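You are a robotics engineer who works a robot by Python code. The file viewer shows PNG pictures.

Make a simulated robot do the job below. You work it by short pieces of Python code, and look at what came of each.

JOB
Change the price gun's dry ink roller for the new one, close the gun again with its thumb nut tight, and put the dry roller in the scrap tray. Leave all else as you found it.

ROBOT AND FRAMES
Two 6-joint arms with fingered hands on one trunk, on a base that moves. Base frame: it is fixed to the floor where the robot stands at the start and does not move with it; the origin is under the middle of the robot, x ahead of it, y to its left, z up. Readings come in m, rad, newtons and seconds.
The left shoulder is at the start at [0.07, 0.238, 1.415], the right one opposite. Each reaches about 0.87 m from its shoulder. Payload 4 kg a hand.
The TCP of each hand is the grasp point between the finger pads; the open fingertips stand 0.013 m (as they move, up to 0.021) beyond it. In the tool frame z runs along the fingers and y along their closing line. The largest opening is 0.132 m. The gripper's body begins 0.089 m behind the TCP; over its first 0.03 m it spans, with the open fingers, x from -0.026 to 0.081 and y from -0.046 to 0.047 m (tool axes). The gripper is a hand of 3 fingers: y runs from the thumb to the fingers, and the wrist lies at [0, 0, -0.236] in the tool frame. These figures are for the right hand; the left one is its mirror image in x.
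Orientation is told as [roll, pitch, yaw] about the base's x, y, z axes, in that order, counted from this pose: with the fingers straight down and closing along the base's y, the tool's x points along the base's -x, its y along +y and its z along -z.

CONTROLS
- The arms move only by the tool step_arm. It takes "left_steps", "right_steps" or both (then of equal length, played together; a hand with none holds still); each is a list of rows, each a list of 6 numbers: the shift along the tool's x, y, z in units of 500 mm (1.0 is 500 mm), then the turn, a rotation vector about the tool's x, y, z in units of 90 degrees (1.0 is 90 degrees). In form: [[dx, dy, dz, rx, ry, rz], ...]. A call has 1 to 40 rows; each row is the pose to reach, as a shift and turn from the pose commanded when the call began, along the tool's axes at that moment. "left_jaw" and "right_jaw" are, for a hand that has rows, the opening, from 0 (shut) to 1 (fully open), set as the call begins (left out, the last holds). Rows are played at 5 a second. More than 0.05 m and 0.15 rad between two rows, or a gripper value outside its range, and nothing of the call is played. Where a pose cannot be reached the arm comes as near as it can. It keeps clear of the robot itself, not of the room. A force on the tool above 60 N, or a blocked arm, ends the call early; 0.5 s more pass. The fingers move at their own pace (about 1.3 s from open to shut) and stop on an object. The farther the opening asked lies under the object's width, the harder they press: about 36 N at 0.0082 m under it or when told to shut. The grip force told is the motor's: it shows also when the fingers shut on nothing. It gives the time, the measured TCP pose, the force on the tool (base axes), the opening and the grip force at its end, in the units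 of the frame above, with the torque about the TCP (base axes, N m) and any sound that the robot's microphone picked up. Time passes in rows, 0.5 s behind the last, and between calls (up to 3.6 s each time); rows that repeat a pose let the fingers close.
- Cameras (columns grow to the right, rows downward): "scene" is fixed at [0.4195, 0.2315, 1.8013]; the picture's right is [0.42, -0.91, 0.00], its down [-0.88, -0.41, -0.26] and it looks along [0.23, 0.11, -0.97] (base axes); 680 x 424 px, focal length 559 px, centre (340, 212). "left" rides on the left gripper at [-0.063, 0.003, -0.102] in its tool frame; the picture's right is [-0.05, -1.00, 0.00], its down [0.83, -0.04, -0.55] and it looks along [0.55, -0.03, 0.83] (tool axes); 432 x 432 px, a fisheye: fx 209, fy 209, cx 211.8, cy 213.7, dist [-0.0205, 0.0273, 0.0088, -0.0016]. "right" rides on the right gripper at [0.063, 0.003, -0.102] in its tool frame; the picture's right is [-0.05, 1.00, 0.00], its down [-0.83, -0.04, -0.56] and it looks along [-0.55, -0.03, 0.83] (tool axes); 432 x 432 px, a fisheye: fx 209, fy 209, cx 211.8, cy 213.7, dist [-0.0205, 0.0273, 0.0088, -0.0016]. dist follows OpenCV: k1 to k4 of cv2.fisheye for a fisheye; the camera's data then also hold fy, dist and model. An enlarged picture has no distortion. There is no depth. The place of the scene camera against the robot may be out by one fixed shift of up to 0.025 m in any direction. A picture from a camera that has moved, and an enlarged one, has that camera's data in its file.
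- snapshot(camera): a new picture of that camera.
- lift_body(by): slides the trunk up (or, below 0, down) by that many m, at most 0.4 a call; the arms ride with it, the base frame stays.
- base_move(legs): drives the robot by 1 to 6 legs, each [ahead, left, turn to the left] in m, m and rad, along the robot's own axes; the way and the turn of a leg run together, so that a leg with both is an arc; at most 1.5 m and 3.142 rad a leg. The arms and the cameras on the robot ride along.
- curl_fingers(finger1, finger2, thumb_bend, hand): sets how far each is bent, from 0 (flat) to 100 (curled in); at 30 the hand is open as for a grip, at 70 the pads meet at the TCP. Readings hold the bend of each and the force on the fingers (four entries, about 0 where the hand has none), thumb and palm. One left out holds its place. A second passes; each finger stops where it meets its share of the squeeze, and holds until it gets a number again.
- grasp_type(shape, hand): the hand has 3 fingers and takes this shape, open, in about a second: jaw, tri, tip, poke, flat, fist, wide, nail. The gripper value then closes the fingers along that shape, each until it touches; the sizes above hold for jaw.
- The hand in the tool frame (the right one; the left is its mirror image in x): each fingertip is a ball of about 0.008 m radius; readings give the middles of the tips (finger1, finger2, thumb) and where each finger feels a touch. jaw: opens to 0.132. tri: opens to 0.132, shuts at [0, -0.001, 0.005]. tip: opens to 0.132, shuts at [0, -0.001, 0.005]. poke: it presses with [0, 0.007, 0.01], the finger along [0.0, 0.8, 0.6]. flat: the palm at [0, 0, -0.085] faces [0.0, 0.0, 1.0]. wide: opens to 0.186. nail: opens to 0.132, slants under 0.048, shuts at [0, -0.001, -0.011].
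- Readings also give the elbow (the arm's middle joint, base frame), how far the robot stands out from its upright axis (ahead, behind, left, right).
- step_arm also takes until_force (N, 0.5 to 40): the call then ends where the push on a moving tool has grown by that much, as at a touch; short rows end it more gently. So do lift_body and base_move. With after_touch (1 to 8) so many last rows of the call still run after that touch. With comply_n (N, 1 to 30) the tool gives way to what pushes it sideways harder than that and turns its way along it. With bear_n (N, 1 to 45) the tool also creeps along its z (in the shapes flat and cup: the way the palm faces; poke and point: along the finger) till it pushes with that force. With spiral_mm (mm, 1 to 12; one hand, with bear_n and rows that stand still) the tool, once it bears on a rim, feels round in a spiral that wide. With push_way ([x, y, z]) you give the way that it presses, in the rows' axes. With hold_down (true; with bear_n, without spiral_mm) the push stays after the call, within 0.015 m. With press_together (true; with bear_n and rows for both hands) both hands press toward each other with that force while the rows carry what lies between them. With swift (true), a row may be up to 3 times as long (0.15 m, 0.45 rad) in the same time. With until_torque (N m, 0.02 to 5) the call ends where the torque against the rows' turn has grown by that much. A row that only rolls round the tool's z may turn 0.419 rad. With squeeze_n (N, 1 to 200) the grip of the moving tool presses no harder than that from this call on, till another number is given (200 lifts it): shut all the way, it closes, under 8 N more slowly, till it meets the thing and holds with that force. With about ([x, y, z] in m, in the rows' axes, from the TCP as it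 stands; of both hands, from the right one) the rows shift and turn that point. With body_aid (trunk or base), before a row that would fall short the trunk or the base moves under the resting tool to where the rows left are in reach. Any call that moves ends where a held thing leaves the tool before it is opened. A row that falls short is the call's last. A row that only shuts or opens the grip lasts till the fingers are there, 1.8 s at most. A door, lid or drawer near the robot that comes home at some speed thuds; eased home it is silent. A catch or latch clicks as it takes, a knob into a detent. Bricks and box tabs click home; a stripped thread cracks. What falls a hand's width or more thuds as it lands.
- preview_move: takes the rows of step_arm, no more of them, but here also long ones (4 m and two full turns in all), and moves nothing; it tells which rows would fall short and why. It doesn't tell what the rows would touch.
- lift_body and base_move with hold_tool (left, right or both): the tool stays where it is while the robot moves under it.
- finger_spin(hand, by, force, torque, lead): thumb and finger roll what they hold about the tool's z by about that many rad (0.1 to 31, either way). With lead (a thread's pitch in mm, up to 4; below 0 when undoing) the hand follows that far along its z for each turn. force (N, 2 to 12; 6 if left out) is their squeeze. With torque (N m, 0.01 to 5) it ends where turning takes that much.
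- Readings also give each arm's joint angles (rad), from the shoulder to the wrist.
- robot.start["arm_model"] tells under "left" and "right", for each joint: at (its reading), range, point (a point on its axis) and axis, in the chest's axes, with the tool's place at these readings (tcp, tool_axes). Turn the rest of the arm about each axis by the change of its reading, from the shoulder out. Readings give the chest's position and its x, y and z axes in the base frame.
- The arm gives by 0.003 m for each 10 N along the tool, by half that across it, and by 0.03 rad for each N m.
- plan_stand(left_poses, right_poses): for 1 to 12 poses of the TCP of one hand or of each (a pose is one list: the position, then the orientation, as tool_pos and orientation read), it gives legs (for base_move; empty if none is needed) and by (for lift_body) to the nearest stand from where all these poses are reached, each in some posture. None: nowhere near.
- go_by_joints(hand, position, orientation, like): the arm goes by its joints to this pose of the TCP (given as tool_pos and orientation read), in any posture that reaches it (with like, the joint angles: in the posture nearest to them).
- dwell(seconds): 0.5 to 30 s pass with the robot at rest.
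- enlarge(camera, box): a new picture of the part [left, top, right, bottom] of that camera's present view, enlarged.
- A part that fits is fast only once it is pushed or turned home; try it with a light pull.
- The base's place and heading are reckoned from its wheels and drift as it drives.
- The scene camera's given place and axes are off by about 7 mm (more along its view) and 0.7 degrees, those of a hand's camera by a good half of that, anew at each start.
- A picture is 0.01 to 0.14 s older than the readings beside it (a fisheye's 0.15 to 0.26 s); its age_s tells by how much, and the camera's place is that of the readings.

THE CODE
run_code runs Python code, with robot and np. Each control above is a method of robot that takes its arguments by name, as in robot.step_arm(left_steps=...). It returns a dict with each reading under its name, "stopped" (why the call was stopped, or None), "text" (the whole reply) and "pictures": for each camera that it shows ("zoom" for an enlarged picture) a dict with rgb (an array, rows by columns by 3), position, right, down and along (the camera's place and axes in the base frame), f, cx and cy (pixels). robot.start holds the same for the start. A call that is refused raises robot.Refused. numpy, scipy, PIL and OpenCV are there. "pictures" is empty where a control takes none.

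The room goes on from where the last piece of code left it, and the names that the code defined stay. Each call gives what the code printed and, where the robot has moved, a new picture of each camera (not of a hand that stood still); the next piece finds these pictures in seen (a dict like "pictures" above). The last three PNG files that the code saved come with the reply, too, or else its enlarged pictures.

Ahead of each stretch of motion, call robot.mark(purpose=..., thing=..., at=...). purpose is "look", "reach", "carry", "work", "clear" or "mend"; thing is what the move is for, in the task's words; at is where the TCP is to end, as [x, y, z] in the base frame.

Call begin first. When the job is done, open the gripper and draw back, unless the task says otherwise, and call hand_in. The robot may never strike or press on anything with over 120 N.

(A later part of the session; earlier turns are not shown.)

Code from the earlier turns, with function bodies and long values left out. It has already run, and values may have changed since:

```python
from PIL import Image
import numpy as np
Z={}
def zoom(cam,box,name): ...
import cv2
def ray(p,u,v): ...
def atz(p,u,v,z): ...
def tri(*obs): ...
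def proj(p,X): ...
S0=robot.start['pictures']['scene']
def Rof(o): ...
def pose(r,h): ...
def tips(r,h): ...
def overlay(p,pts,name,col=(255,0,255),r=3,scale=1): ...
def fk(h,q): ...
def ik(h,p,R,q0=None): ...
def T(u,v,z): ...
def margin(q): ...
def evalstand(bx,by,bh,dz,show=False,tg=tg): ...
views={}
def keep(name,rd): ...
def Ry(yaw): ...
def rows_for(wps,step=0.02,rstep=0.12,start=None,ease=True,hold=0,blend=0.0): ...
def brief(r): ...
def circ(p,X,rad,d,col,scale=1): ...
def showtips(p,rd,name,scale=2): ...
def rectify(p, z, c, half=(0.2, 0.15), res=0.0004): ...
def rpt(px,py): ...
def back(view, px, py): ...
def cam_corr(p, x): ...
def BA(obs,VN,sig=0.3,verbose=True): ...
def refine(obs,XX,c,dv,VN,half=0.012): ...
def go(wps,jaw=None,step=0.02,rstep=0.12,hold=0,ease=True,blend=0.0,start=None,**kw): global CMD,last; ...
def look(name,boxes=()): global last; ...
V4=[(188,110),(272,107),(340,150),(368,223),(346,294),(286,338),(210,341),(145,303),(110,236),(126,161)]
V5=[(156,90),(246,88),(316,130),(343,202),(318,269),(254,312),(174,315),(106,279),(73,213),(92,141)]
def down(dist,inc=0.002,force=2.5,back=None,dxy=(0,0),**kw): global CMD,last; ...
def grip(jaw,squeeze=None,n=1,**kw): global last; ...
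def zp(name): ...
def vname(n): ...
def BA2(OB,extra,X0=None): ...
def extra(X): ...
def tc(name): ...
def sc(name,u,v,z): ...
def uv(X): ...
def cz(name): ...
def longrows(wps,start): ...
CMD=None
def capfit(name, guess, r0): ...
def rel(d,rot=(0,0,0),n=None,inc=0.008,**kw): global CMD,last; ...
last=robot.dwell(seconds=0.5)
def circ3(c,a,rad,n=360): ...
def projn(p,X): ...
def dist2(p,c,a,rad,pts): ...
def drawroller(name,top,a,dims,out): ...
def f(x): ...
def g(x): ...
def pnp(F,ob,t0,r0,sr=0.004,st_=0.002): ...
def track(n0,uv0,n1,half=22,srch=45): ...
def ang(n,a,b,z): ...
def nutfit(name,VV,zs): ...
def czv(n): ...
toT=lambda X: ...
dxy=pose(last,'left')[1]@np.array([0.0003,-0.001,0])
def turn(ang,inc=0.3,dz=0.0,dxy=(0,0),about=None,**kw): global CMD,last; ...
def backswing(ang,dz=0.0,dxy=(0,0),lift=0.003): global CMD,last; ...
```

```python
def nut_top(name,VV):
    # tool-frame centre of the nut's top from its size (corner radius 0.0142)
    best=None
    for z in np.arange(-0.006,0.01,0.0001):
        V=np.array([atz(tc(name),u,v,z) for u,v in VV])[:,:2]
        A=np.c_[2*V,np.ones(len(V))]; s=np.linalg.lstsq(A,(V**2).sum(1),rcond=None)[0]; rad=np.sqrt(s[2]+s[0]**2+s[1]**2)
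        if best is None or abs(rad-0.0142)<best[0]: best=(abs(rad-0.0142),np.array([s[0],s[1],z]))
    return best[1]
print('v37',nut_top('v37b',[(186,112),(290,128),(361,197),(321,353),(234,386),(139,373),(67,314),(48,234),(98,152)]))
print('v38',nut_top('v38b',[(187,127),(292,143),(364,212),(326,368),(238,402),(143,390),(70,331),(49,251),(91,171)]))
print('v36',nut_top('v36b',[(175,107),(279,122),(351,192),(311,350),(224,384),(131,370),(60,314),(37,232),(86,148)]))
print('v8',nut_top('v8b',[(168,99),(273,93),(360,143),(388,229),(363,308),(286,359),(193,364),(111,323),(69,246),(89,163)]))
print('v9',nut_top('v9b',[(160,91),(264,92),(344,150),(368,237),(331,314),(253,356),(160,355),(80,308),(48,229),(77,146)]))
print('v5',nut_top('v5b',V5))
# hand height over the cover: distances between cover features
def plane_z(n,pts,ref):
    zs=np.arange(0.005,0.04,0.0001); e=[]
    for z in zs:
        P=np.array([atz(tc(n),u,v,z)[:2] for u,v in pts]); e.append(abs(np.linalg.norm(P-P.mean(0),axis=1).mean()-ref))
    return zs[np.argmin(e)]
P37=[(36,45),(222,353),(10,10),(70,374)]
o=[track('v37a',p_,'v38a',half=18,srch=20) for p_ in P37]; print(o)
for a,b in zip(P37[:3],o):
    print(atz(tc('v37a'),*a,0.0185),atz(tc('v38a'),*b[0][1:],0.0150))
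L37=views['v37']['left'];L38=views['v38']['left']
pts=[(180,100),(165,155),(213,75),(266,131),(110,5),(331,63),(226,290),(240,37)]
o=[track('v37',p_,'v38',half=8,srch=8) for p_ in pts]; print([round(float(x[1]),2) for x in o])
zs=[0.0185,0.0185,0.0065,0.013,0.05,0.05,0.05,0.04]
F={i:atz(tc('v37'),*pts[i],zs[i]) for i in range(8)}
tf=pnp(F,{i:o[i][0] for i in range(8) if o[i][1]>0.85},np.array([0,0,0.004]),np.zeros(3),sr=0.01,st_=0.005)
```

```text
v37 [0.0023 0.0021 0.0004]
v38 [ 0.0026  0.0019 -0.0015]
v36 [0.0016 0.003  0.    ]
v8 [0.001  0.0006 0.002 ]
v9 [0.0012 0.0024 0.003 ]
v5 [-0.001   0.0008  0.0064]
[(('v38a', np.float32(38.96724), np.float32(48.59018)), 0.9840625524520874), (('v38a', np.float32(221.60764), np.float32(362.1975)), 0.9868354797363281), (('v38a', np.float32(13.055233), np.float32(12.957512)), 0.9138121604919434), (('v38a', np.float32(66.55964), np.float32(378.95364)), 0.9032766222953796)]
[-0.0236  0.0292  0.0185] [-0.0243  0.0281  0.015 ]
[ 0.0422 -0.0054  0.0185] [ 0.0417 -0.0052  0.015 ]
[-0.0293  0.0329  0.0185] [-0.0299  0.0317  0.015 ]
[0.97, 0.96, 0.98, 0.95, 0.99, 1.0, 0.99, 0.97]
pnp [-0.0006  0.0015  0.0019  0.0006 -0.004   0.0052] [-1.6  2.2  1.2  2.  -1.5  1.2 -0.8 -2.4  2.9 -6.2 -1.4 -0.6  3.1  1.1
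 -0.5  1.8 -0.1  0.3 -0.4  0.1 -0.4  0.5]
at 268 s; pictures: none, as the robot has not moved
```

```python
def crop(n,c,h=60,g=0.45):
    a=Z[n]['rgb'][c[1]-h:c[1]+h,c[0]-h:c[0]+h].astype(float)/255
    a=cv2.GaussianBlur(a,(0,0),1.0); a=np.clip(a/np.percentile(a,90),0,1)**g
    return cv2.resize((a*255).astype('u1'),(300,300),interpolation=cv2.INTER_CUBIC)
Image.fromarray(np.vstack([np.hstack([crop('v5b',(207,207)),crop('v8b',(231,238)),crop('v9b',(209,232))]),np.hstack([crop('v36b',(200,254)),crop('v37b',(210,257)),crop('v38b',(213,273))])])).save('a.png')
zoom('left',[150,20,300,170],'v38c')
```

```text
at 268 s; pictures: a.png, v38c.png
```

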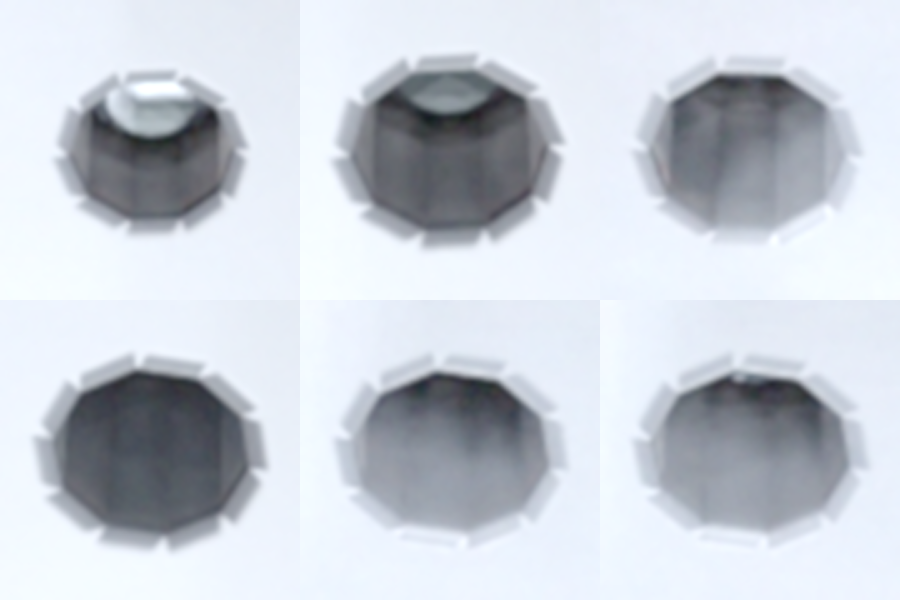

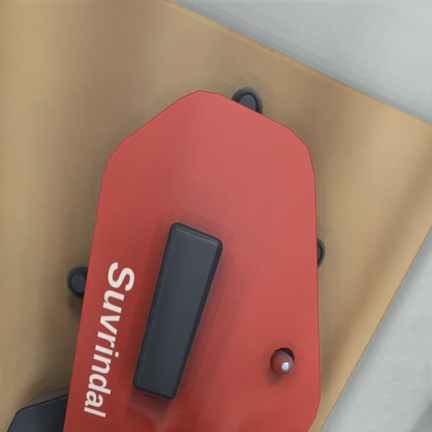

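```python
def brief(r):
    print({k:r.get(k) for k in ['time','stopped','left_tool_pos','left_orientation','left_ft_force','left_ft_torque','left_width','left_grip_force','left_finger forces']})
def stroke(back,fwd,dz_back=0.0,tq=0.12,inc=0.25,sq=8):
    backswing(-back,dz=dz_back,lift=0.004)
    grip(0.0,squeeze=sq,n=2)
    return turn(fwd,inc=inc,dz=fwd/(2*np.pi)*0.001,until_torque=tq)
r=stroke(4.93,4.93,dz_back=-0.003)
look('v39',[[160,150,270,260],[180,175,240,235]])
print(last['left_ft_torque'])
```

```text
{'time': 268.7, 'stopped': None, 'left_tool_pos': [0.7166, 0.1174, 0.8791], 'left_orientation': [0.002, 0.007, 2.114], 'left_ft_force': [-0.4, -0.7, -0.4], 'left_ft_torque': [0.0, 0.0, 0.0], 'left_width': 0.0273, 'left_grip_force': 0.1, 'left_finger forces': [0.0, 0.0, 0.0, 0.0, 0.0, 0.0]}
Traceback (most recent call last):
  File "code75", line 8, in <module>
    r=stroke(4.93,4.93,dz_back=-0.003)
  File "code75", line 5, in stroke
    backswing(-back,dz=dz_back,lift=0.004)
    ~~~~~~~~~^^^^^^^^^^^^^^^^^^^^^^^^^^^^^
  File "code72", line 10, in backswing
    last=robot.step_arm(left_steps=rows[1:]); CMD=None; brief(last); return last
Refused: row 1 steps farther than a row can; nothing moved
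at 269 s; pictures: scene, left
```

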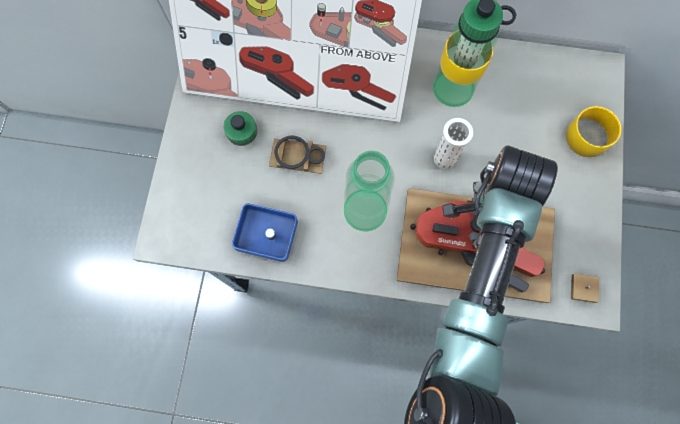

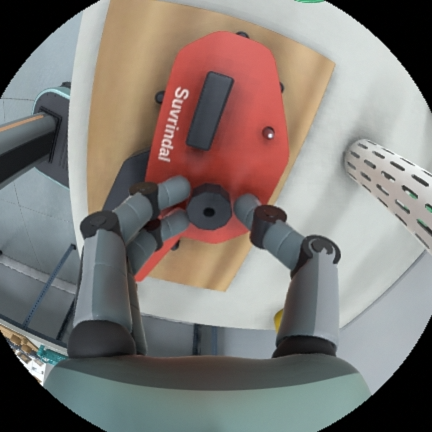

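```python
def backswing(ang,dz=0.0,lift=0.004,opened=False):
    global last,CMD
    n=int(np.ceil(abs(ang)/0.4))+1; w=np.ones(n); w[0]=w[-1]=0.5; s=np.cumsum(w)/w.sum()
    top=lift+max(0,-dz)*0.5; rows=[]
    for i,k in enumerate(s):
        up=min(top,0.0014*(i+1),-dz+0.0014*(n-1-i))
        rows.append([0,0,float(-up/0.5),0,0,float(ang*k/(np.pi/2))])
    if not opened: grip(0.215)
    last=robot.step_arm(left_steps=rows); CMD=None; brief(last); return last
def stroke(back,fwd,dz_back=0.0,tq=0.12,inc=0.25,sq=8,opened=False):
    backswing(-back,dz=dz_back,lift=0.004,opened=opened)
    grip(0.0,squeeze=sq,n=2)
    return turn(fwd,inc=inc,dz=fwd/(2*np.pi)*0.001,until_torque=tq)
r=stroke(4.93,4.93,dz_back=-0.003,opened=True)
look('v39',[[160,150,270,260],[180,175,240,235]])
print(last['left_ft_torque'])
```

```text
{'time': 271.9, 'stopped': None, 'left_tool_pos': [0.7172, 0.1186, 0.8824], 'left_orientation': [-0.002, 0.003, 0.756], 'left_ft_force': [-0.4, 0.3, 0.3], 'left_ft_torque': [0.02, -0.02, -0.01], 'left_width': 0.0281, 'left_grip_force': 0.1, 'left_finger forces': [0.0, 0.0, 0.0, 0.0, 0.1, 0.0]}
{'time': 273.1, 'stopped': None, 'left_tool_pos': [0.7176, 0.1188, 0.8829], 'left_orientation': [-0.002, 0.005, 0.756], 'left_ft_force': [1.3, -0.6, -0.1], 'left_ft_torque': [-0.01, -0.04, 0.0], 'left_width': 0.0204, 'left_grip_force': 6.1, 'left_finger forces': [2.7, 2.0, 0.0, 0.0, 5.6, 0.0]}
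{'time': 277.8, 'stopped': None, 'left_tool_pos': [0.7161, 0.1179, 0.8806], 'left_orientation': [-0.002, 0.005, 2.107], 'left_ft_force': [0.4, 1.7, -0.3], 'left_ft_torque': [0.02, -0.07, 0.02], 'left_width': 0.0194, 'left_grip_force': 8.0, 'left_finger forces': [3.5, 3.8, 0.0, 0.0, 7.0, 0.1]}
v39 tcp [0.716, 0.1178, 0.8807] [-0.002, 0.003, 2.109] F [0.91, 2.34, -0.05] w 0.0194 8.0
[-0.01, -0.01, 0.02]
at 278 s; pictures: scene, left, v39a.png, v39b.png
```

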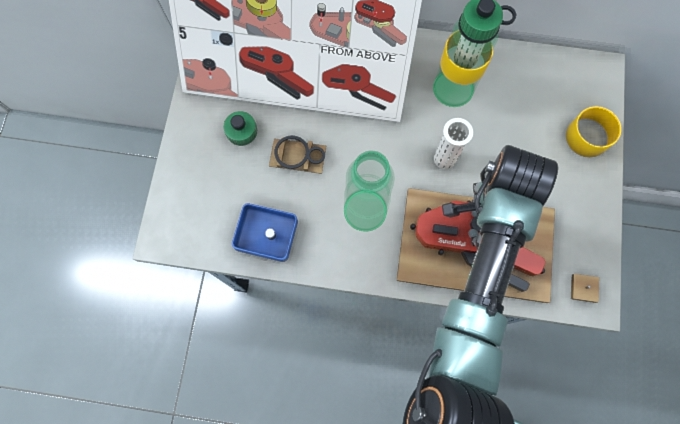

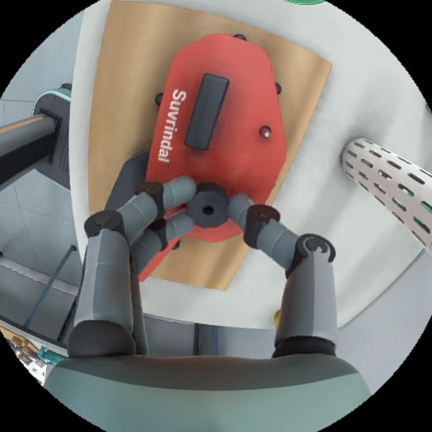

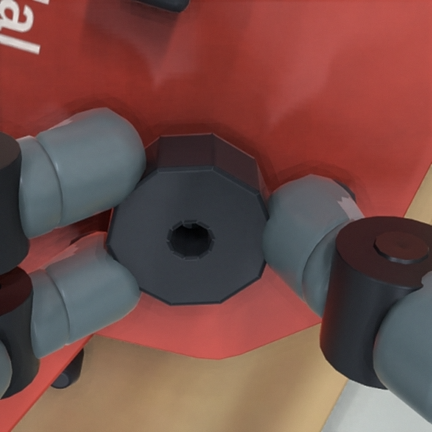

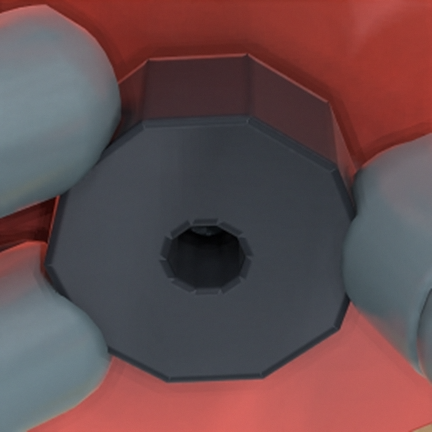

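```python
r=stroke(4.93,4.93,dz_back=-0.0003)
look('v40',[[160,150,270,260],[180,175,240,235]])
print(last['left_ft_torque'])
```

```text
{'time': 279.3, 'stopped': None, 'left_tool_pos': [0.7149, 0.1184, 0.8818], 'left_orientation': [0.003, 0.005, 2.108], 'left_ft_force': [-0.7, -0.7, -0.2], 'left_ft_torque': [0.0, -0.02, 0.02], 'left_width': 0.0273, 'left_grip_force': 0.0, 'left_finger forces': [0.1, 0.0, 0.1, 0.1, 0.0, 0.0]}
{'time': 282.5, 'stopped': None, 'left_tool_pos': [0.7151, 0.1189, 0.882], 'left_orientation': [-0.004, 0.002, 0.759], 'left_ft_force': [0.6, -0.8, -0.6], 'left_ft_torque': [0.03, 0.0, 0.01], 'left_width': 0.0281, 'left_grip_force': 0.1, 'left_finger forces': [0.0, 0.0, 0.1, 0.0, 0.0, 0.1]}
{'time': 284.4, 'stopped': None, 'left_tool_pos': [0.7167, 0.1187, 0.8828], 'left_orientation': [-0.006, 0.001, 0.756], 'left_ft_force': [2.1, -1.1, -0.2], 'left_ft_torque': [0.06, -0.07, 0.02], 'left_width': 0.0176, 'left_grip_force': 7.8, 'left_finger forces': [3.4, 3.4, 0.0, 0.0, 9.0, 0.0]}
{'time': 288.9, 'stopped': None, 'left_tool_pos': [0.7165, 0.1189, 0.8809], 'left_orientation': [0.002, 0.006, 2.108], 'left_ft_force': [1.6, 2.4, 1.7], 'left_ft_torque': [0.03, -0.02, 0.04], 'left_width': 0.0171, 'left_grip_force': 8.4, 'left_finger forces': [4.0, 3.7, 0.0, 0.0, 9.1, 0.1]}
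v40 tcp [0.7165, 0.1188, 0.8809] [0.002, 0.006, 2.108] F [1.39, 2.28, 0.61] w 0.0171 8.5
[0.02, 0.01, 0.04]
at 289 s; pictures: scene, v40a.png, v40b.png
```

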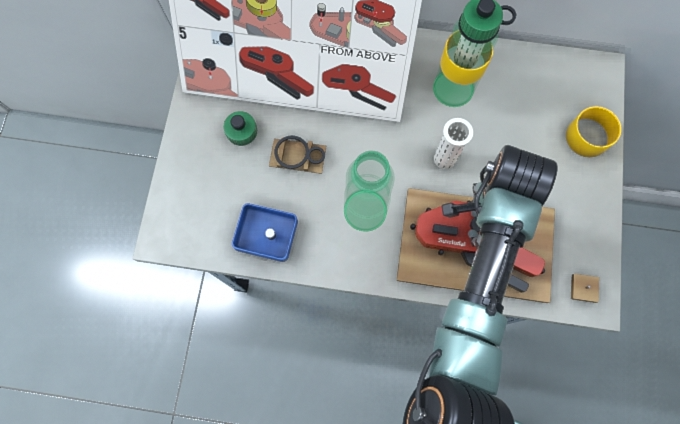

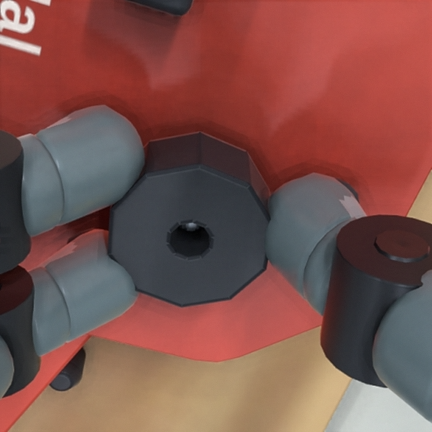

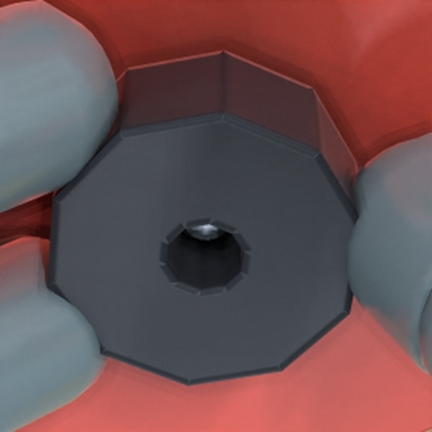

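```python
r=stroke(4.93,4.93,dz_back=0.0)
look('v41',[[160,150,270,260],[180,175,240,235]])
print(last['left_ft_torque'])
```

```text
{'time': 290.7, 'stopped': None, 'left_tool_pos': [0.7156, 0.1183, 0.8829], 'left_orientation': [0.003, 0.006, 2.112], 'left_ft_force': [0.3, -0.3, 1.0], 'left_ft_torque': [0.01, -0.02, 0.01], 'left_width': 0.0282, 'left_grip_force': 0.1, 'left_finger forces': [0.1, 0.0, 0.1, 0.1, 0.0, 0.0]}
{'time': 293.9, 'stopped': None, 'left_tool_pos': [0.7159, 0.1187, 0.8811], 'left_orientation': [-0.005, 0.004, 0.759], 'left_ft_force': [0.2, -0.6, 0.3], 'left_ft_torque': [-0.02, 0.04, 0.0], 'left_width': 0.0282, 'left_grip_force': 0.1, 'left_finger forces': [0.0, 0.1, 0.0, 0.0, 0.1, 0.0]}
{'time': 295.4, 'stopped': None, 'left_tool_pos': [0.716, 0.1186, 0.881], 'left_orientation': [-0.003, 0.001, 0.757], 'left_ft_force': [2.1, 0.2, 1.2], 'left_ft_torque': [-0.02, 0.0, 0.04], 'left_width': 0.0181, 'left_grip_force': 6.7, 'left_finger forces': [2.6, 2.8, 0.0, 0.1, 6.2, 0.0]}
{'time': 300.1, 'stopped': None, 'left_tool_pos': [0.7162, 0.1188, 0.8814], 'left_orientation': [-0.002, 0.009, 2.109], 'left_ft_force': [0.1, 0.4, 0.0], 'left_ft_torque': [-0.01, 0.01, -0.01], 'left_width': 0.0182, 'left_grip_force': 7.9, 'left_finger forces': [2.7, 4.2, 0.0, 0.0, 7.3, 0.1]}
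v41 tcp [0.7161, 0.1189, 0.8814] [-0.001, 0.01, 2.115] F [0.44, -0.18, -0.09] w 0.0182 8.0
[-0.02, 0.04, 0.04]
at 301 s; pictures: scene, v41a.png, v41b.png
```

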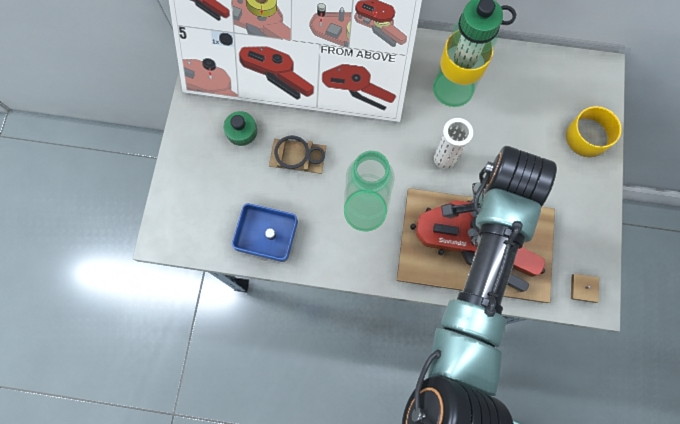

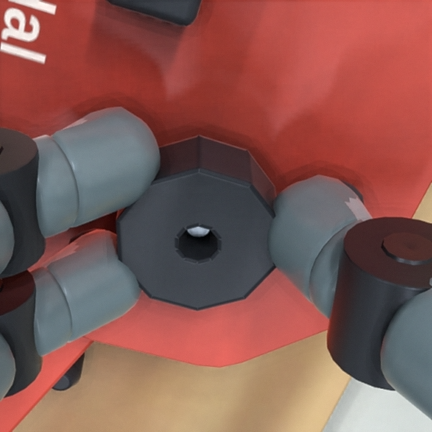

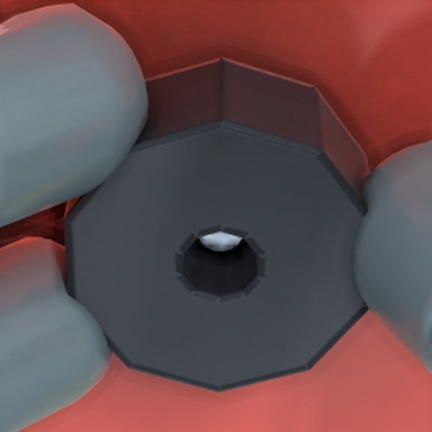

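```python
r=stroke(4.93,4.93,dz_back=0.0003,tq=0.15,inc=0.13,sq=12)
print(r['text'][:300])
look('v42',[[160,150,270,260],[180,175,240,235]])
print(last['left_ft_torque'],last['left_joint angles'])
```

```text
{'time': 301.6, 'stopped': None, 'left_tool_pos': [0.7169, 0.1184, 0.8807], 'left_orientation': [-0.003, 0.01, 2.115], 'left_ft_force': [0.1, 0.1, 0.0], 'left_ft_torque': [-0.01, -0.01, 0.0], 'left_width': 0.0281, 'left_grip_force': 0.0, 'left_finger forces': [0.0, 0.0, 0.1, 0.0, 0.0, 0.0]}
{'time': 305.0, 'stopped': None, 'left_tool_pos': [0.7158, 0.1199, 0.8808], 'left_orientation': [-0.006, 0.007, 0.754], 'left_ft_force': [-0.1, 0.1, 0.1], 'left_ft_torque': [-0.02, 0.02, 0.0], 'left_width': 0.0271, 'left_grip_force': 0.1, 'left_finger forces': [0.0, 0.0, 0.0, 0.0, 0.1, 0.1]}
{'time': 306.1, 'stopped': None, 'left_tool_pos': [0.7163, 0.1187, 0.8798], 'left_orientation': [-0.006, 0.009, 0.755], 'left_ft_force': [0.2, -0.7, -0.4], 'left_ft_torque': [0.0, 0.0, 0.0], 'left_width': 0.0176, 'left_grip_force': 8.1, 'left_finger forces': [2.1, 3.3, 0.0, 0.1, 6.0, 0.0]}
{'time': 314.3, 'stopped': 'stopped in row 32 (left hand): the torque grew by the amount asked; the commanded pose is now the measured one', 'left_tool_pos': [0.7155, 0.1178, 0.8793], 'left_orientation': [0.009, -0.001, 3.078], 'left_ft_force': [-2.6, 0.4, 0.5], 'left_ft_torque': [0.03, 0.02, 0.12], 'left_width': 0.0175, 'left_grip_force': 12.3, 'left_finger forces': [6.2, 7.3, 0.0, 0.0, 11.7, 0.0]}
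time: 314.3
left_tool_pos: [0.7155, 0.1178, 0.8793]
left_orientation: [0.009, -0.001, 3.078]
left_ft_force: [-2.6, 0.4, 0.5]
left_ft_torque: [0.03, 0.02, 0.12]
left_width: 0.0175
left_grip_force: 12.3
left_shape: tip
left_bend: [66.0, 65.0, 64.0]
left_finger forces: [6.2, 7.3, 0.0, 0.0, 11.7, 0.0]
l
v42 tcp [0.7156, 0.1179, 0.8793] [0.009, -0.001, 3.078] F [-2.56, 0.74, -0.27] w 0.0175 12.1
[0.01, -0.02, 0.07] [0.197, 0.442, 0.0, 1.382, 0.44, -1.597, -1.717]
at 315 s; pictures: scene, left, v42a.png, v42b.png
```

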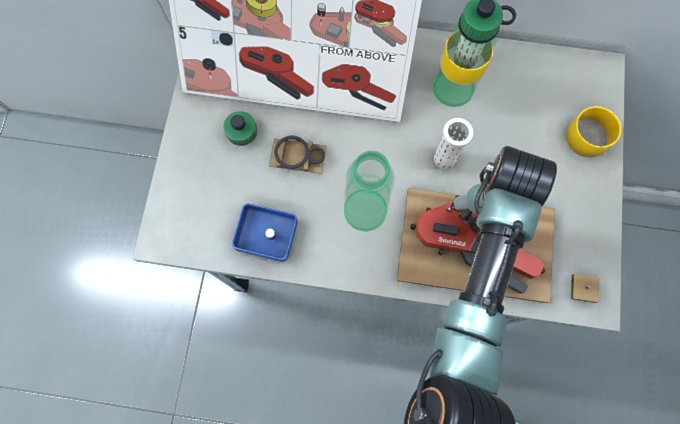

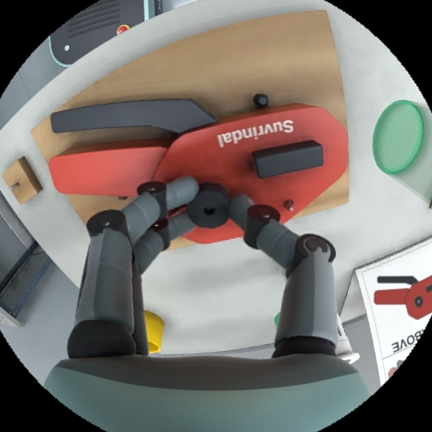

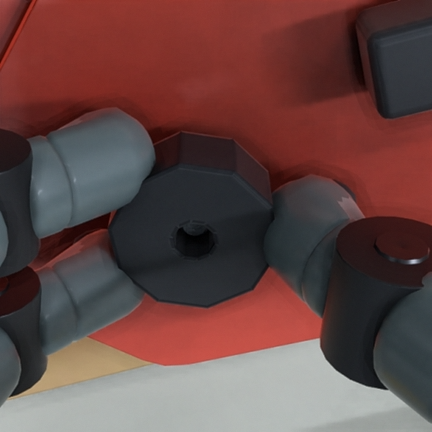

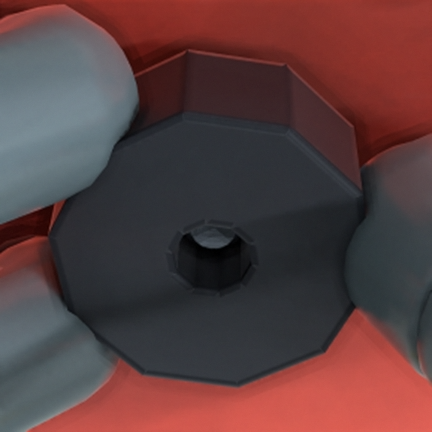

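```python
def nutang(name,VV,z=0.88):
    V=np.array([atz(cz(name),u,v,z) for u,v in VV])[:,:2]
    A=np.c_[2*V,np.ones(len(V))]; s=np.linalg.lstsq(A,(V**2).sum(1),rcond=None)[0]
    a=np.arctan2(*(V-s[:2]).T[::-1]); return np.degrees(np.angle(np.exp(10j*a).mean())/10)%36
print('orig',nutang('v5b',V5),nutang('v4c',V4))
print('now',nutang('v42b',[(187,112),(290,126),(361,194),(326,352),(239,386),(143,375),(69,316),(48,236),(96,154)]))
zoom('scene',[390,180,610,320],'sc8')
```

```text
orig 22.703699054559344 22.884370468512195
now 7.477997220341541
at 315 s; pictures: sc8.png
```

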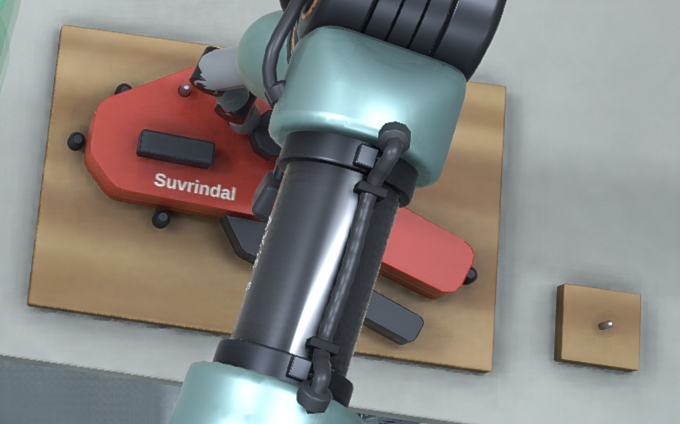

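```python
r=turn(0.55,inc=0.04,until_torque=0.18)
look('v43',[[160,150,270,260],[180,175,240,235]])
print(last['left_ft_torque'],last['left_joint angles'],last['left_finger forces'])
print([k for k in r if 'sound' in k or 'heard' in k], r['text'][-400:])
zoom('scene',[390,180,610,320],'sc9')
```

```text
{'time': 319.7, 'stopped': None, 'left_tool_pos': [0.7158, 0.1179, 0.879], 'left_orientation': [0.01, 0.005, 2.528], 'left_ft_force': [-1.8, 0.8, 0.4], 'left_ft_torque': [-0.03, -0.01, 0.23], 'left_width': 0.0178, 'left_grip_force': 12.0, 'left_finger forces': [5.8, 10.8, 0.0, 0.0, 14.2, 0.1]}
v43 tcp [0.7159, 0.1179, 0.8789] [0.01, 0.005, 2.53] F [-2.08, 0.99, 0.34] w 0.0178 12.1
[0.0, 0.0, 0.26] [0.199, 0.442, 0.0, 1.377, 0.443, -1.595, -2.265] [5.9, 10.7, 0.1, 0.1, 14.2, 0.0]
[] 5, -0.201, 0.0, 1.077, -0.157, -1.789, -1.473]
right_elbow: [0.5413, -0.468, 1.1949]
left joints allow a turn about the tool's z of: [0.698, -5.236]
trunk travel left (down, up): [-0.86, 0.08]
robot x, y, heading: [0.2504, -0.2975, -0.0]
stands out: [0.652, 0.258, 0.469, 0.301]
chest position: [0.247, -0.2929, 1.4135]
chest axes: [[1.0, 0.001, -0.0023], [-0.001, 1.0, -0.001], [0.0023, 0.001, 1.0]]
at 320 s; pictures: scene, left, v43a.png, v43b.png, sc9.png
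```

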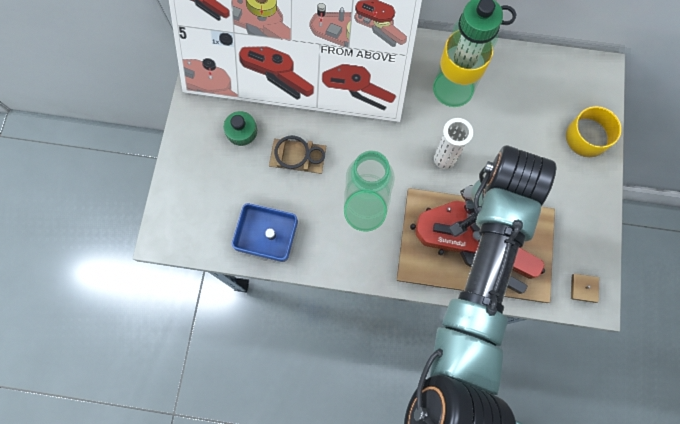

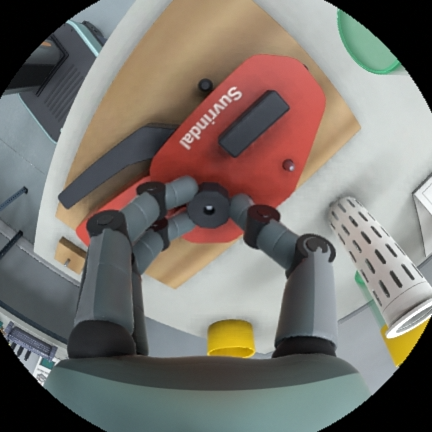

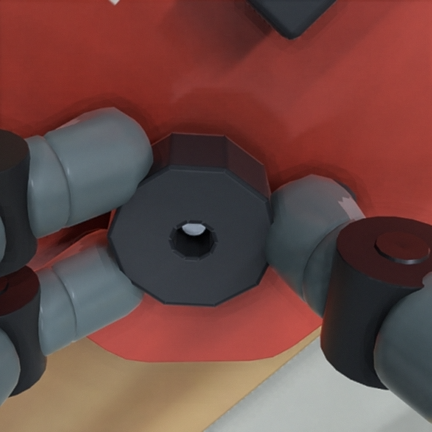

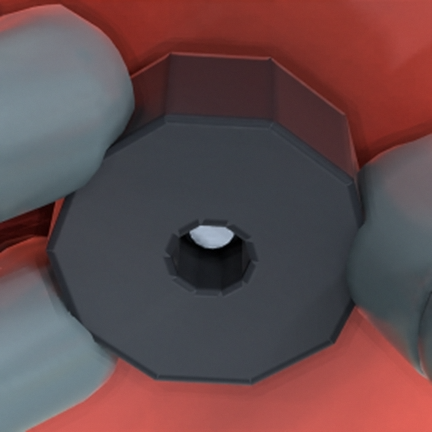

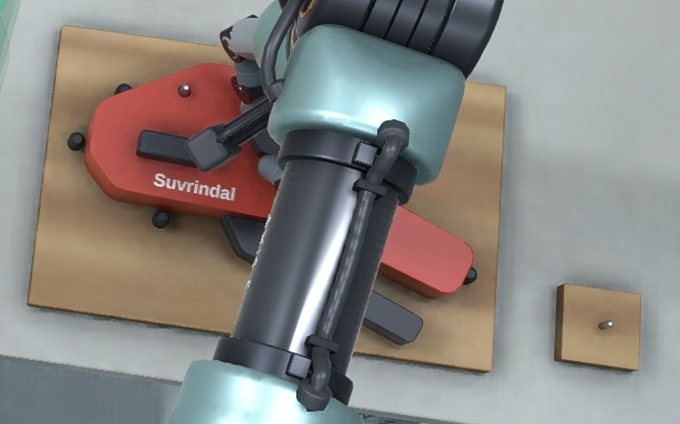

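```python
print('now',nutang('v43b',[(166,118),(272,120),(355,180),(334,344),(252,384),(156,380),(48,250),(77,165)]))
r=grip(0.0,squeeze=20,n=1)
r=turn(0.48,inc=0.04,until_torque=0.14)
look('v44',[[160,150,270,260],[180,175,240,235]])
print(last['left_ft_torque'],last['left_joint angles'],last['left_finger forces'])
print(r['text'][-330:])
zoom('scene',[390,180,610,320],'sc10')
```

```text
now 18.163289557867007
{'time': 320.7, 'stopped': None, 'left_tool_pos': [0.7168, 0.1186, 0.88], 'left_orientation': [0.01, 0.005, 2.53], 'left_ft_force': [-0.4, 1.3, -0.5], 'left_ft_torque': [-0.03, 0.03, 0.29], 'left_width': 0.018, 'left_grip_force': 19.8, 'left_finger forces': [9.7, 14.5, 0.1, 0.0, 21.0, 0.1]}
{'time': 323.6, 'stopped': None, 'left_tool_pos': [0.7146, 0.1155, 0.8793], 'left_orientation': [0.015, 0.011, 2.053], 'left_ft_force': [-3.7, -2.7, 0.0], 'left_ft_torque': [-0.02, 0.08, 0.32], 'left_width': 0.0182, 'left_grip_force': 20.3, 'left_finger forces': [10.8, 17.0, 0.1, 0.1, 20.2, 0.1]}
v44 tcp [0.7147, 0.1154, 0.8793] [0.015, 0.011, 2.053] F [-4.1, -1.91, -0.03] w 0.0182 20.4
[-0.01, 0.04, 0.31] [0.199, 0.44, 0.0, 1.375, 0.445, -1.602, -2.742] [10.8, 17.0, 0.0, 0.0, 20.3, 0.1]
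3, 1.1964]
left joints allow a turn about the tool's z of: [0.175, -5.76]
trunk travel left (down, up): [-0.86, 0.08]
robot x, y, heading: [0.2504, -0.2975, -0.0]
stands out: [0.652, 0.258, 0.492, 0.301]
chest position: [0.2467, -0.2934, 1.4135]
chest axes: [[1.0, 0.0009, -0.0021], [-0.0009, 1.0, -0.0006], [0.0021, 0.0006, 1.0]]
at 324 s; pictures: scene, left, v44a.png, v44b.png, sc10.png
```

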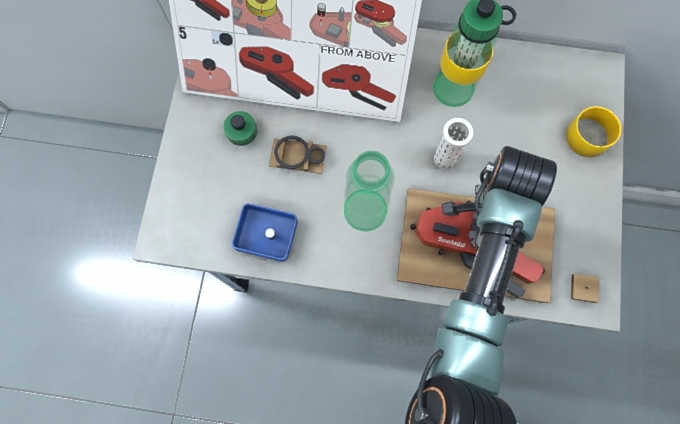

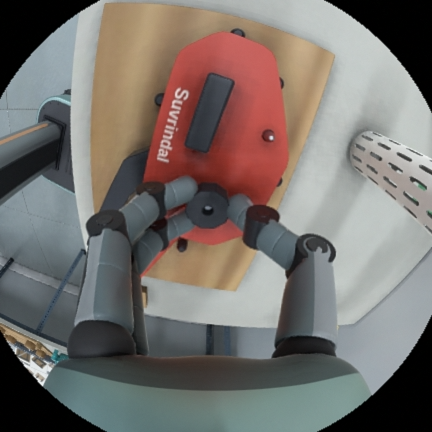

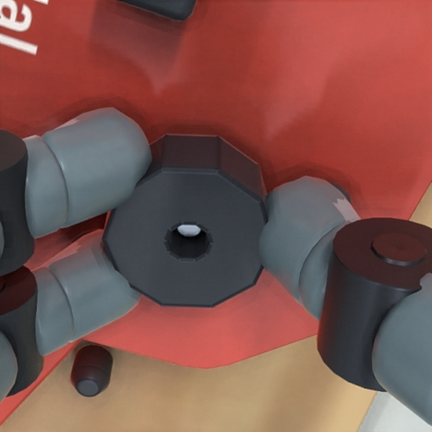

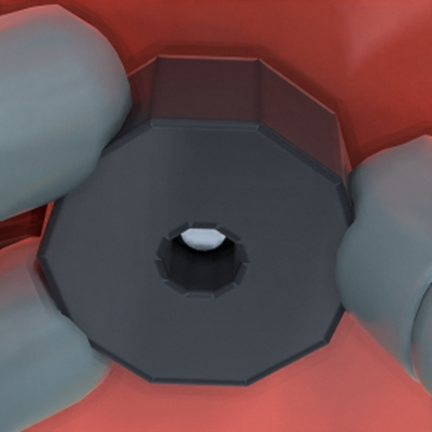

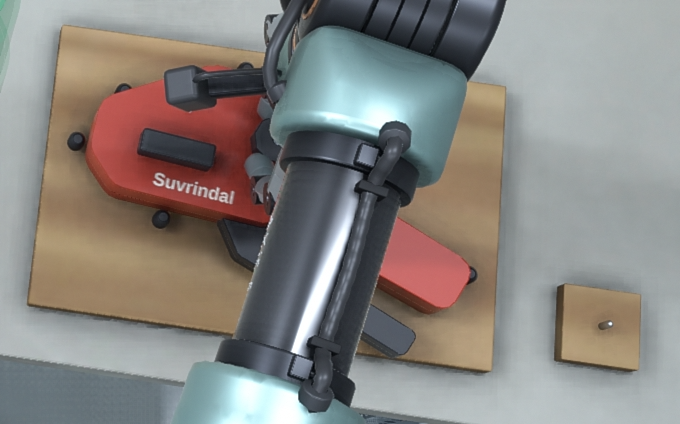

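```python
V44=[(152,119),(259,123),(341,184),(328,342),(246,385),(151,382),(37,260)]
print('nut angle',nutang('v44b',V44))
robot.mark(purpose='mend',thing='price gun',at=[0.7165,0.1187,0.88])
r=turn(-0.10,inc=0.025,until_torque=0.45)
look('v45',[[160,150,270,260],[180,175,240,235]])
print(last['left_ft_torque'],last['left_finger forces'])
zoom('scene',[390,180,610,320],'sc11')
```

```text
nut angle 28.379182643696005
{'time': 325.2, 'stopped': None, 'left_tool_pos': [0.7148, 0.1157, 0.8794], 'left_orientation': [0.012, 0.004, 2.145], 'left_ft_force': [-0.8, -2.0, -0.1], 'left_ft_torque': [-0.02, 0.03, 0.12], 'left_width': 0.0182, 'left_grip_force': 19.7, 'left_finger forces': [10.7, 14.9, 0.0, 0.0, 17.1, 0.0]}
v45 tcp [0.7148, 0.1157, 0.8794] [0.01, 0.007, 2.148] F [-2.37, -2.39, 0.43] w 0.0179 20.1
[-0.02, 0.03, 0.14] [11.1, 14.5, 0.1, 0.1, 17.4, 0.0]
at 326 s; pictures: scene, left, v45a.png, v45b.png, sc11.png
```

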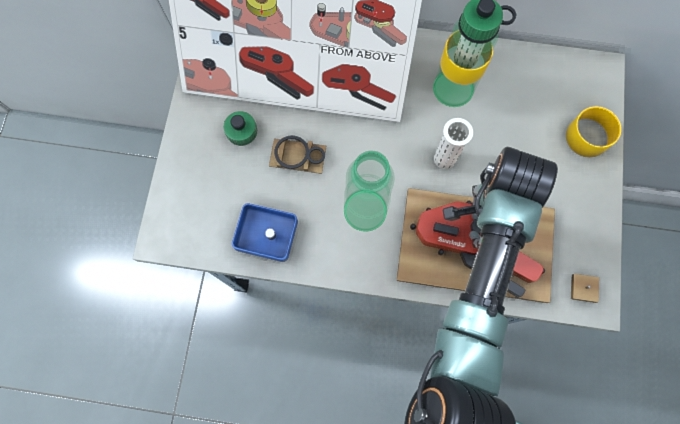

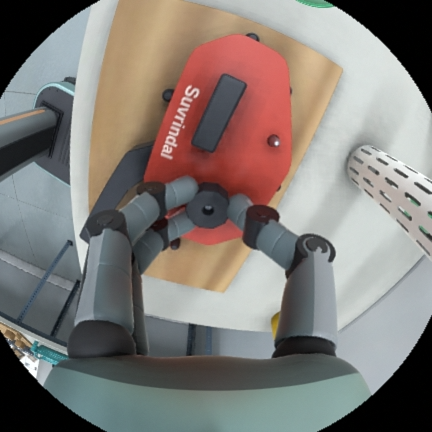

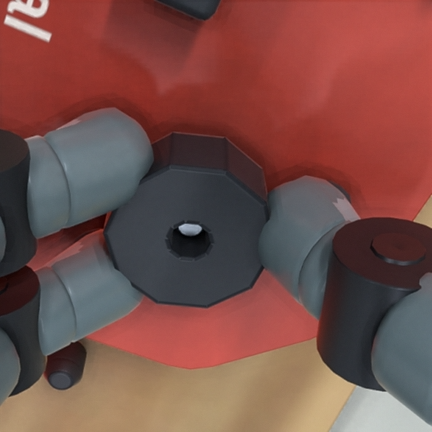

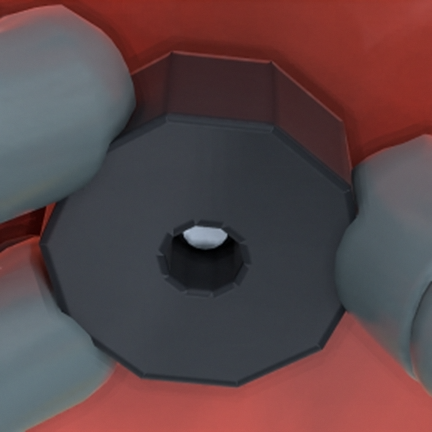

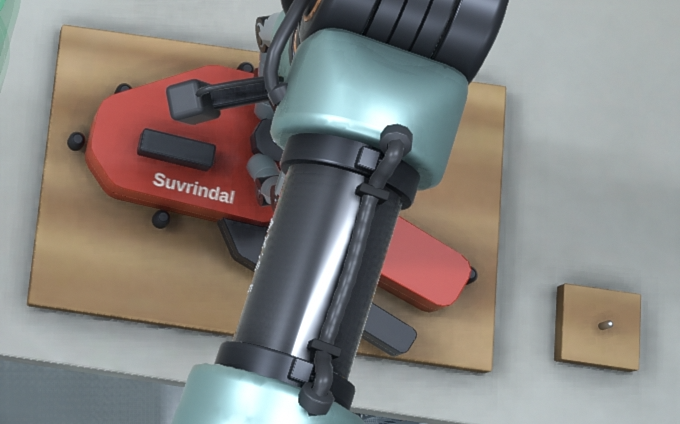

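```python
r=turn(-0.19,inc=0.025,until_torque=0.27)
look('v46',[[160,150,270,260],[180,175,240,235]])
print(last['left_ft_torque'],last['left_finger forces'])
zoom('scene',[390,180,610,320],'sc12')
```

```text
{'time': 328.6, 'stopped': None, 'left_tool_pos': [0.7147, 0.1182, 0.8787], 'left_orientation': [0.011, 0.003, 2.334], 'left_ft_force': [-0.5, -1.0, -0.3], 'left_ft_torque': [0.0, -0.02, -0.02], 'left_width': 0.0152, 'left_grip_force': 13.7, 'left_finger forces': [9.5, 9.2, 0.0, 0.0, 15.4, 0.1]}
v46 tcp [0.7147, 0.1183, 0.8788] [0.011, 0.003, 2.334] F [-1.33, -0.4, 0.25] w 0.0156 14.0
[0.03, -0.04, -0.04] [6.9, 7.9, 0.1, 0.0, 11.8, 0.1]
at 329 s; pictures: scene, left, v46a.png, v46b.png, sc12.png
```

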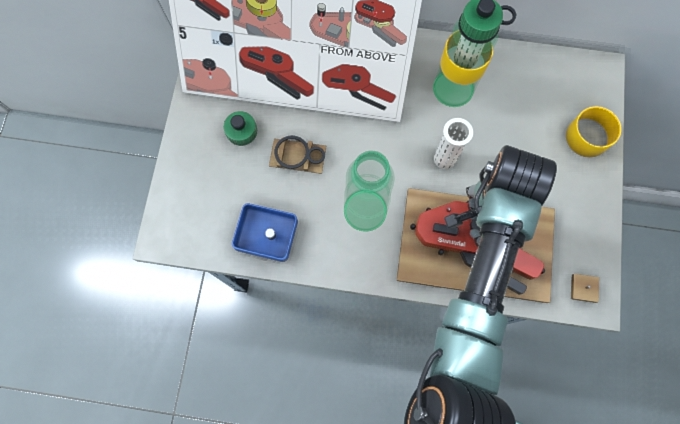

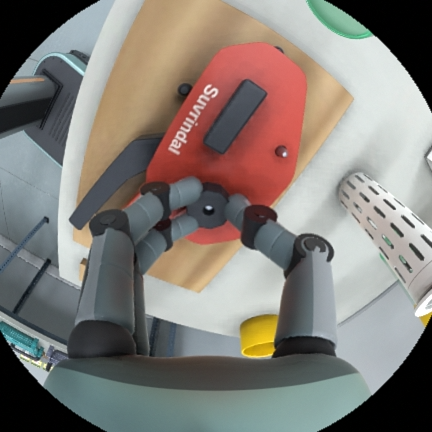

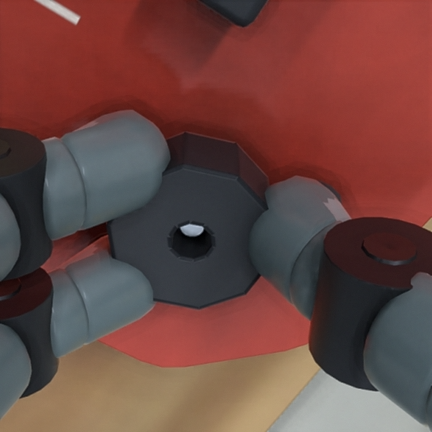

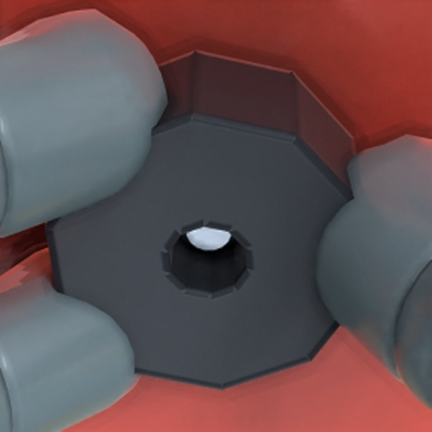

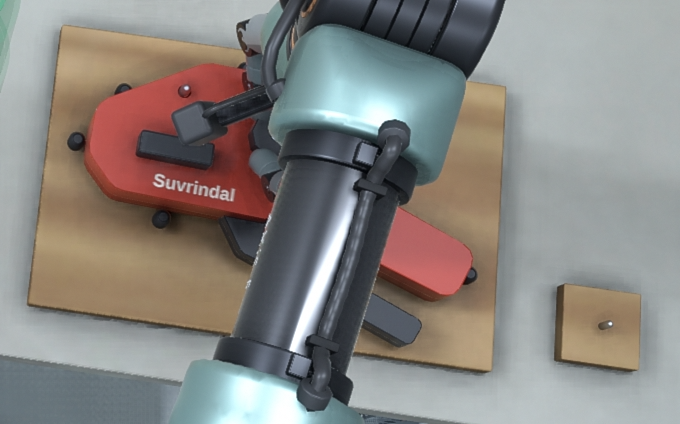

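```python
print('nut angle',nutang('v46b',[(191,114),(297,136),(312,362),(222,389),(46,224)]))
E=T(0.09,0.0,0.945)
robot.mark(purpose='clear',thing='thumb nut',at=[float(v) for v in E])
r=grip(0.21)
p0,R0c=pose(last,'left')
r=go([(p0+[0,0,0.04],R0c),(E,Ry(-2.7))],step=0.018,rstep=0.13,start=(p0,R0c))
last=robot.step_arm(left_steps=[[0,0,0,0,0,0]],left_jaw=0.6) if False else last
look('v47',[[120,140,300,320]])
zoom('scene',[405,190,520,262],'sc13')
zoom('scene',[200,110,500,297],'sc14')
```

```text
nut angle 32.57737835299442
{'time': 330.2, 'stopped': None, 'left_tool_pos': [0.7162, 0.1182, 0.8813], 'left_orientation': [0.011, 0.003, 2.334], 'left_ft_force': [-0.3, 0.3, -0.4], 'left_ft_torque': [-0.02, -0.04, 0.02], 'left_width': 0.0287, 'left_grip_force': 0.0, 'left_finger forces': [0.0, 0.0, 0.1, 0.0, 0.0, 0.0]}
{'time': 333.6, 'stopped': None, 'left_tool_pos': [0.6269, 0.0359, 0.9426], 'left_orientation': [0.004, 0.002, -2.699], 'left_ft_force': [0.9, -0.3, -0.4], 'left_ft_torque': [0.01, 0.0, 0.02], 'left_width': 0.0286, 'left_grip_force': 0.0, 'left_finger forces': [0.0, 0.1, 0.0, 0.1, 0.0, 0.0]}
v47 tcp [0.627, 0.0362, 0.9425] [0.004, 0.002, -2.699] F [-0.18, 0.34, -0.09] w 0.0286 0.0
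at 334 s; pictures: scene, left, v47a.png, sc13.png, sc14.png
```

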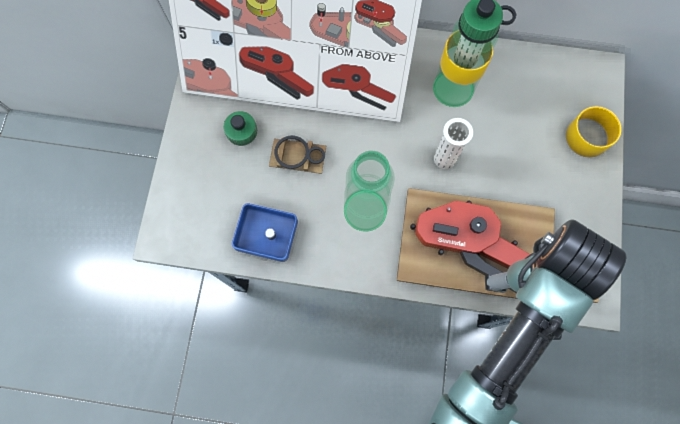

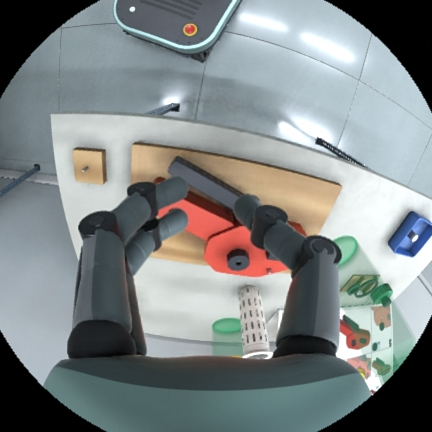

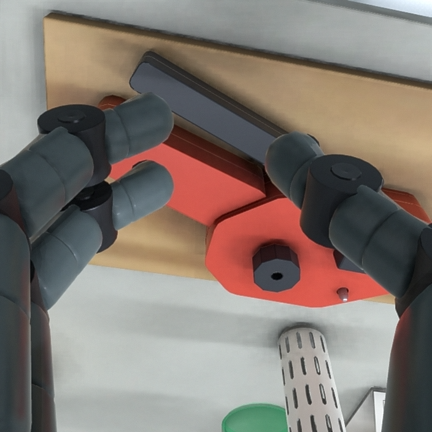

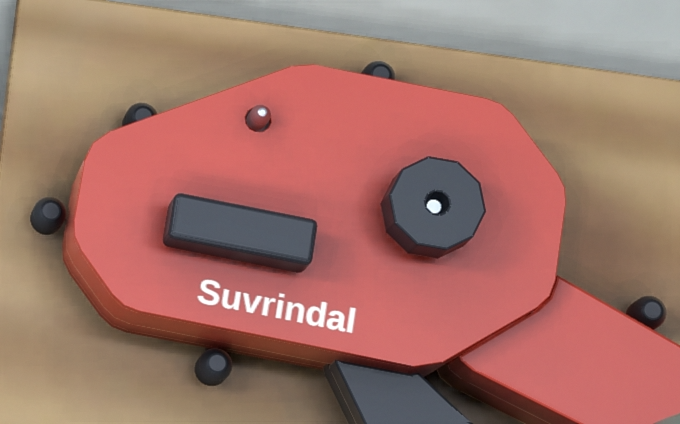

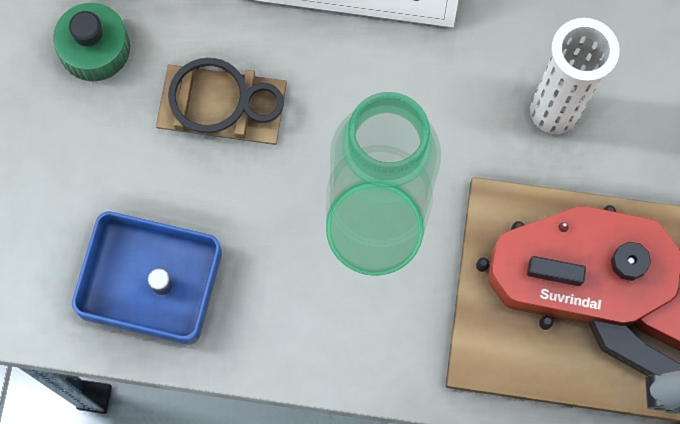

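```python
E2=T(0.09,-0.05,0.95)
rows=rows_for([(E2,Ry(-2.7))],0.012,start=CMD); pv=robot.preview_move(left_steps=rows)['text']; print(pv)
if not pv.startswith('every'): E2=CMD[0]
robot.mark(purpose='clear',thing='price gun',at=[float(v) for v in E2])
r=go([(E2,Ry(-2.7))],step=0.012,jaw=1.0)
S1=robot.snapshot(camera='scene')['pictures']['scene']
d=np.abs(cv2.GaussianBlur(S1['rgb'].astype('f4'),(0,0),1)-cv2.GaussianBlur(S0['rgb'].astype('f4'),(0,0),1)).max(2)
Image.fromarray(np.clip(d*4,0,255).astype('u1')).save('a.png')
zoom('scene',[390,180,610,320],'b')
```

```text
every row is in reach
left fingertips at the last pose, as now bent (base frame): [[0.578, -0.004, 0.942], [0.6, 0.006, 0.942], [0.57, 0.041, 0.943]]
{'time': 335.7, 'stopped': None, 'left_tool_pos': [0.5797, 0.02, 0.9476], 'left_orientation': [0.004, 0.004, -2.702], 'left_ft_force': [0.3, -0.5, 0.3], 'left_ft_torque': [0.0, 0.04, 0.02], 'left_width': 0.1313, 'left_grip_force': 0.1, 'left_finger forces': [0.1, 0.1, 0.1, 0.0, 0.1, 0.1]}
at 336 s; pictures: scene, left, a.png, b.png
```

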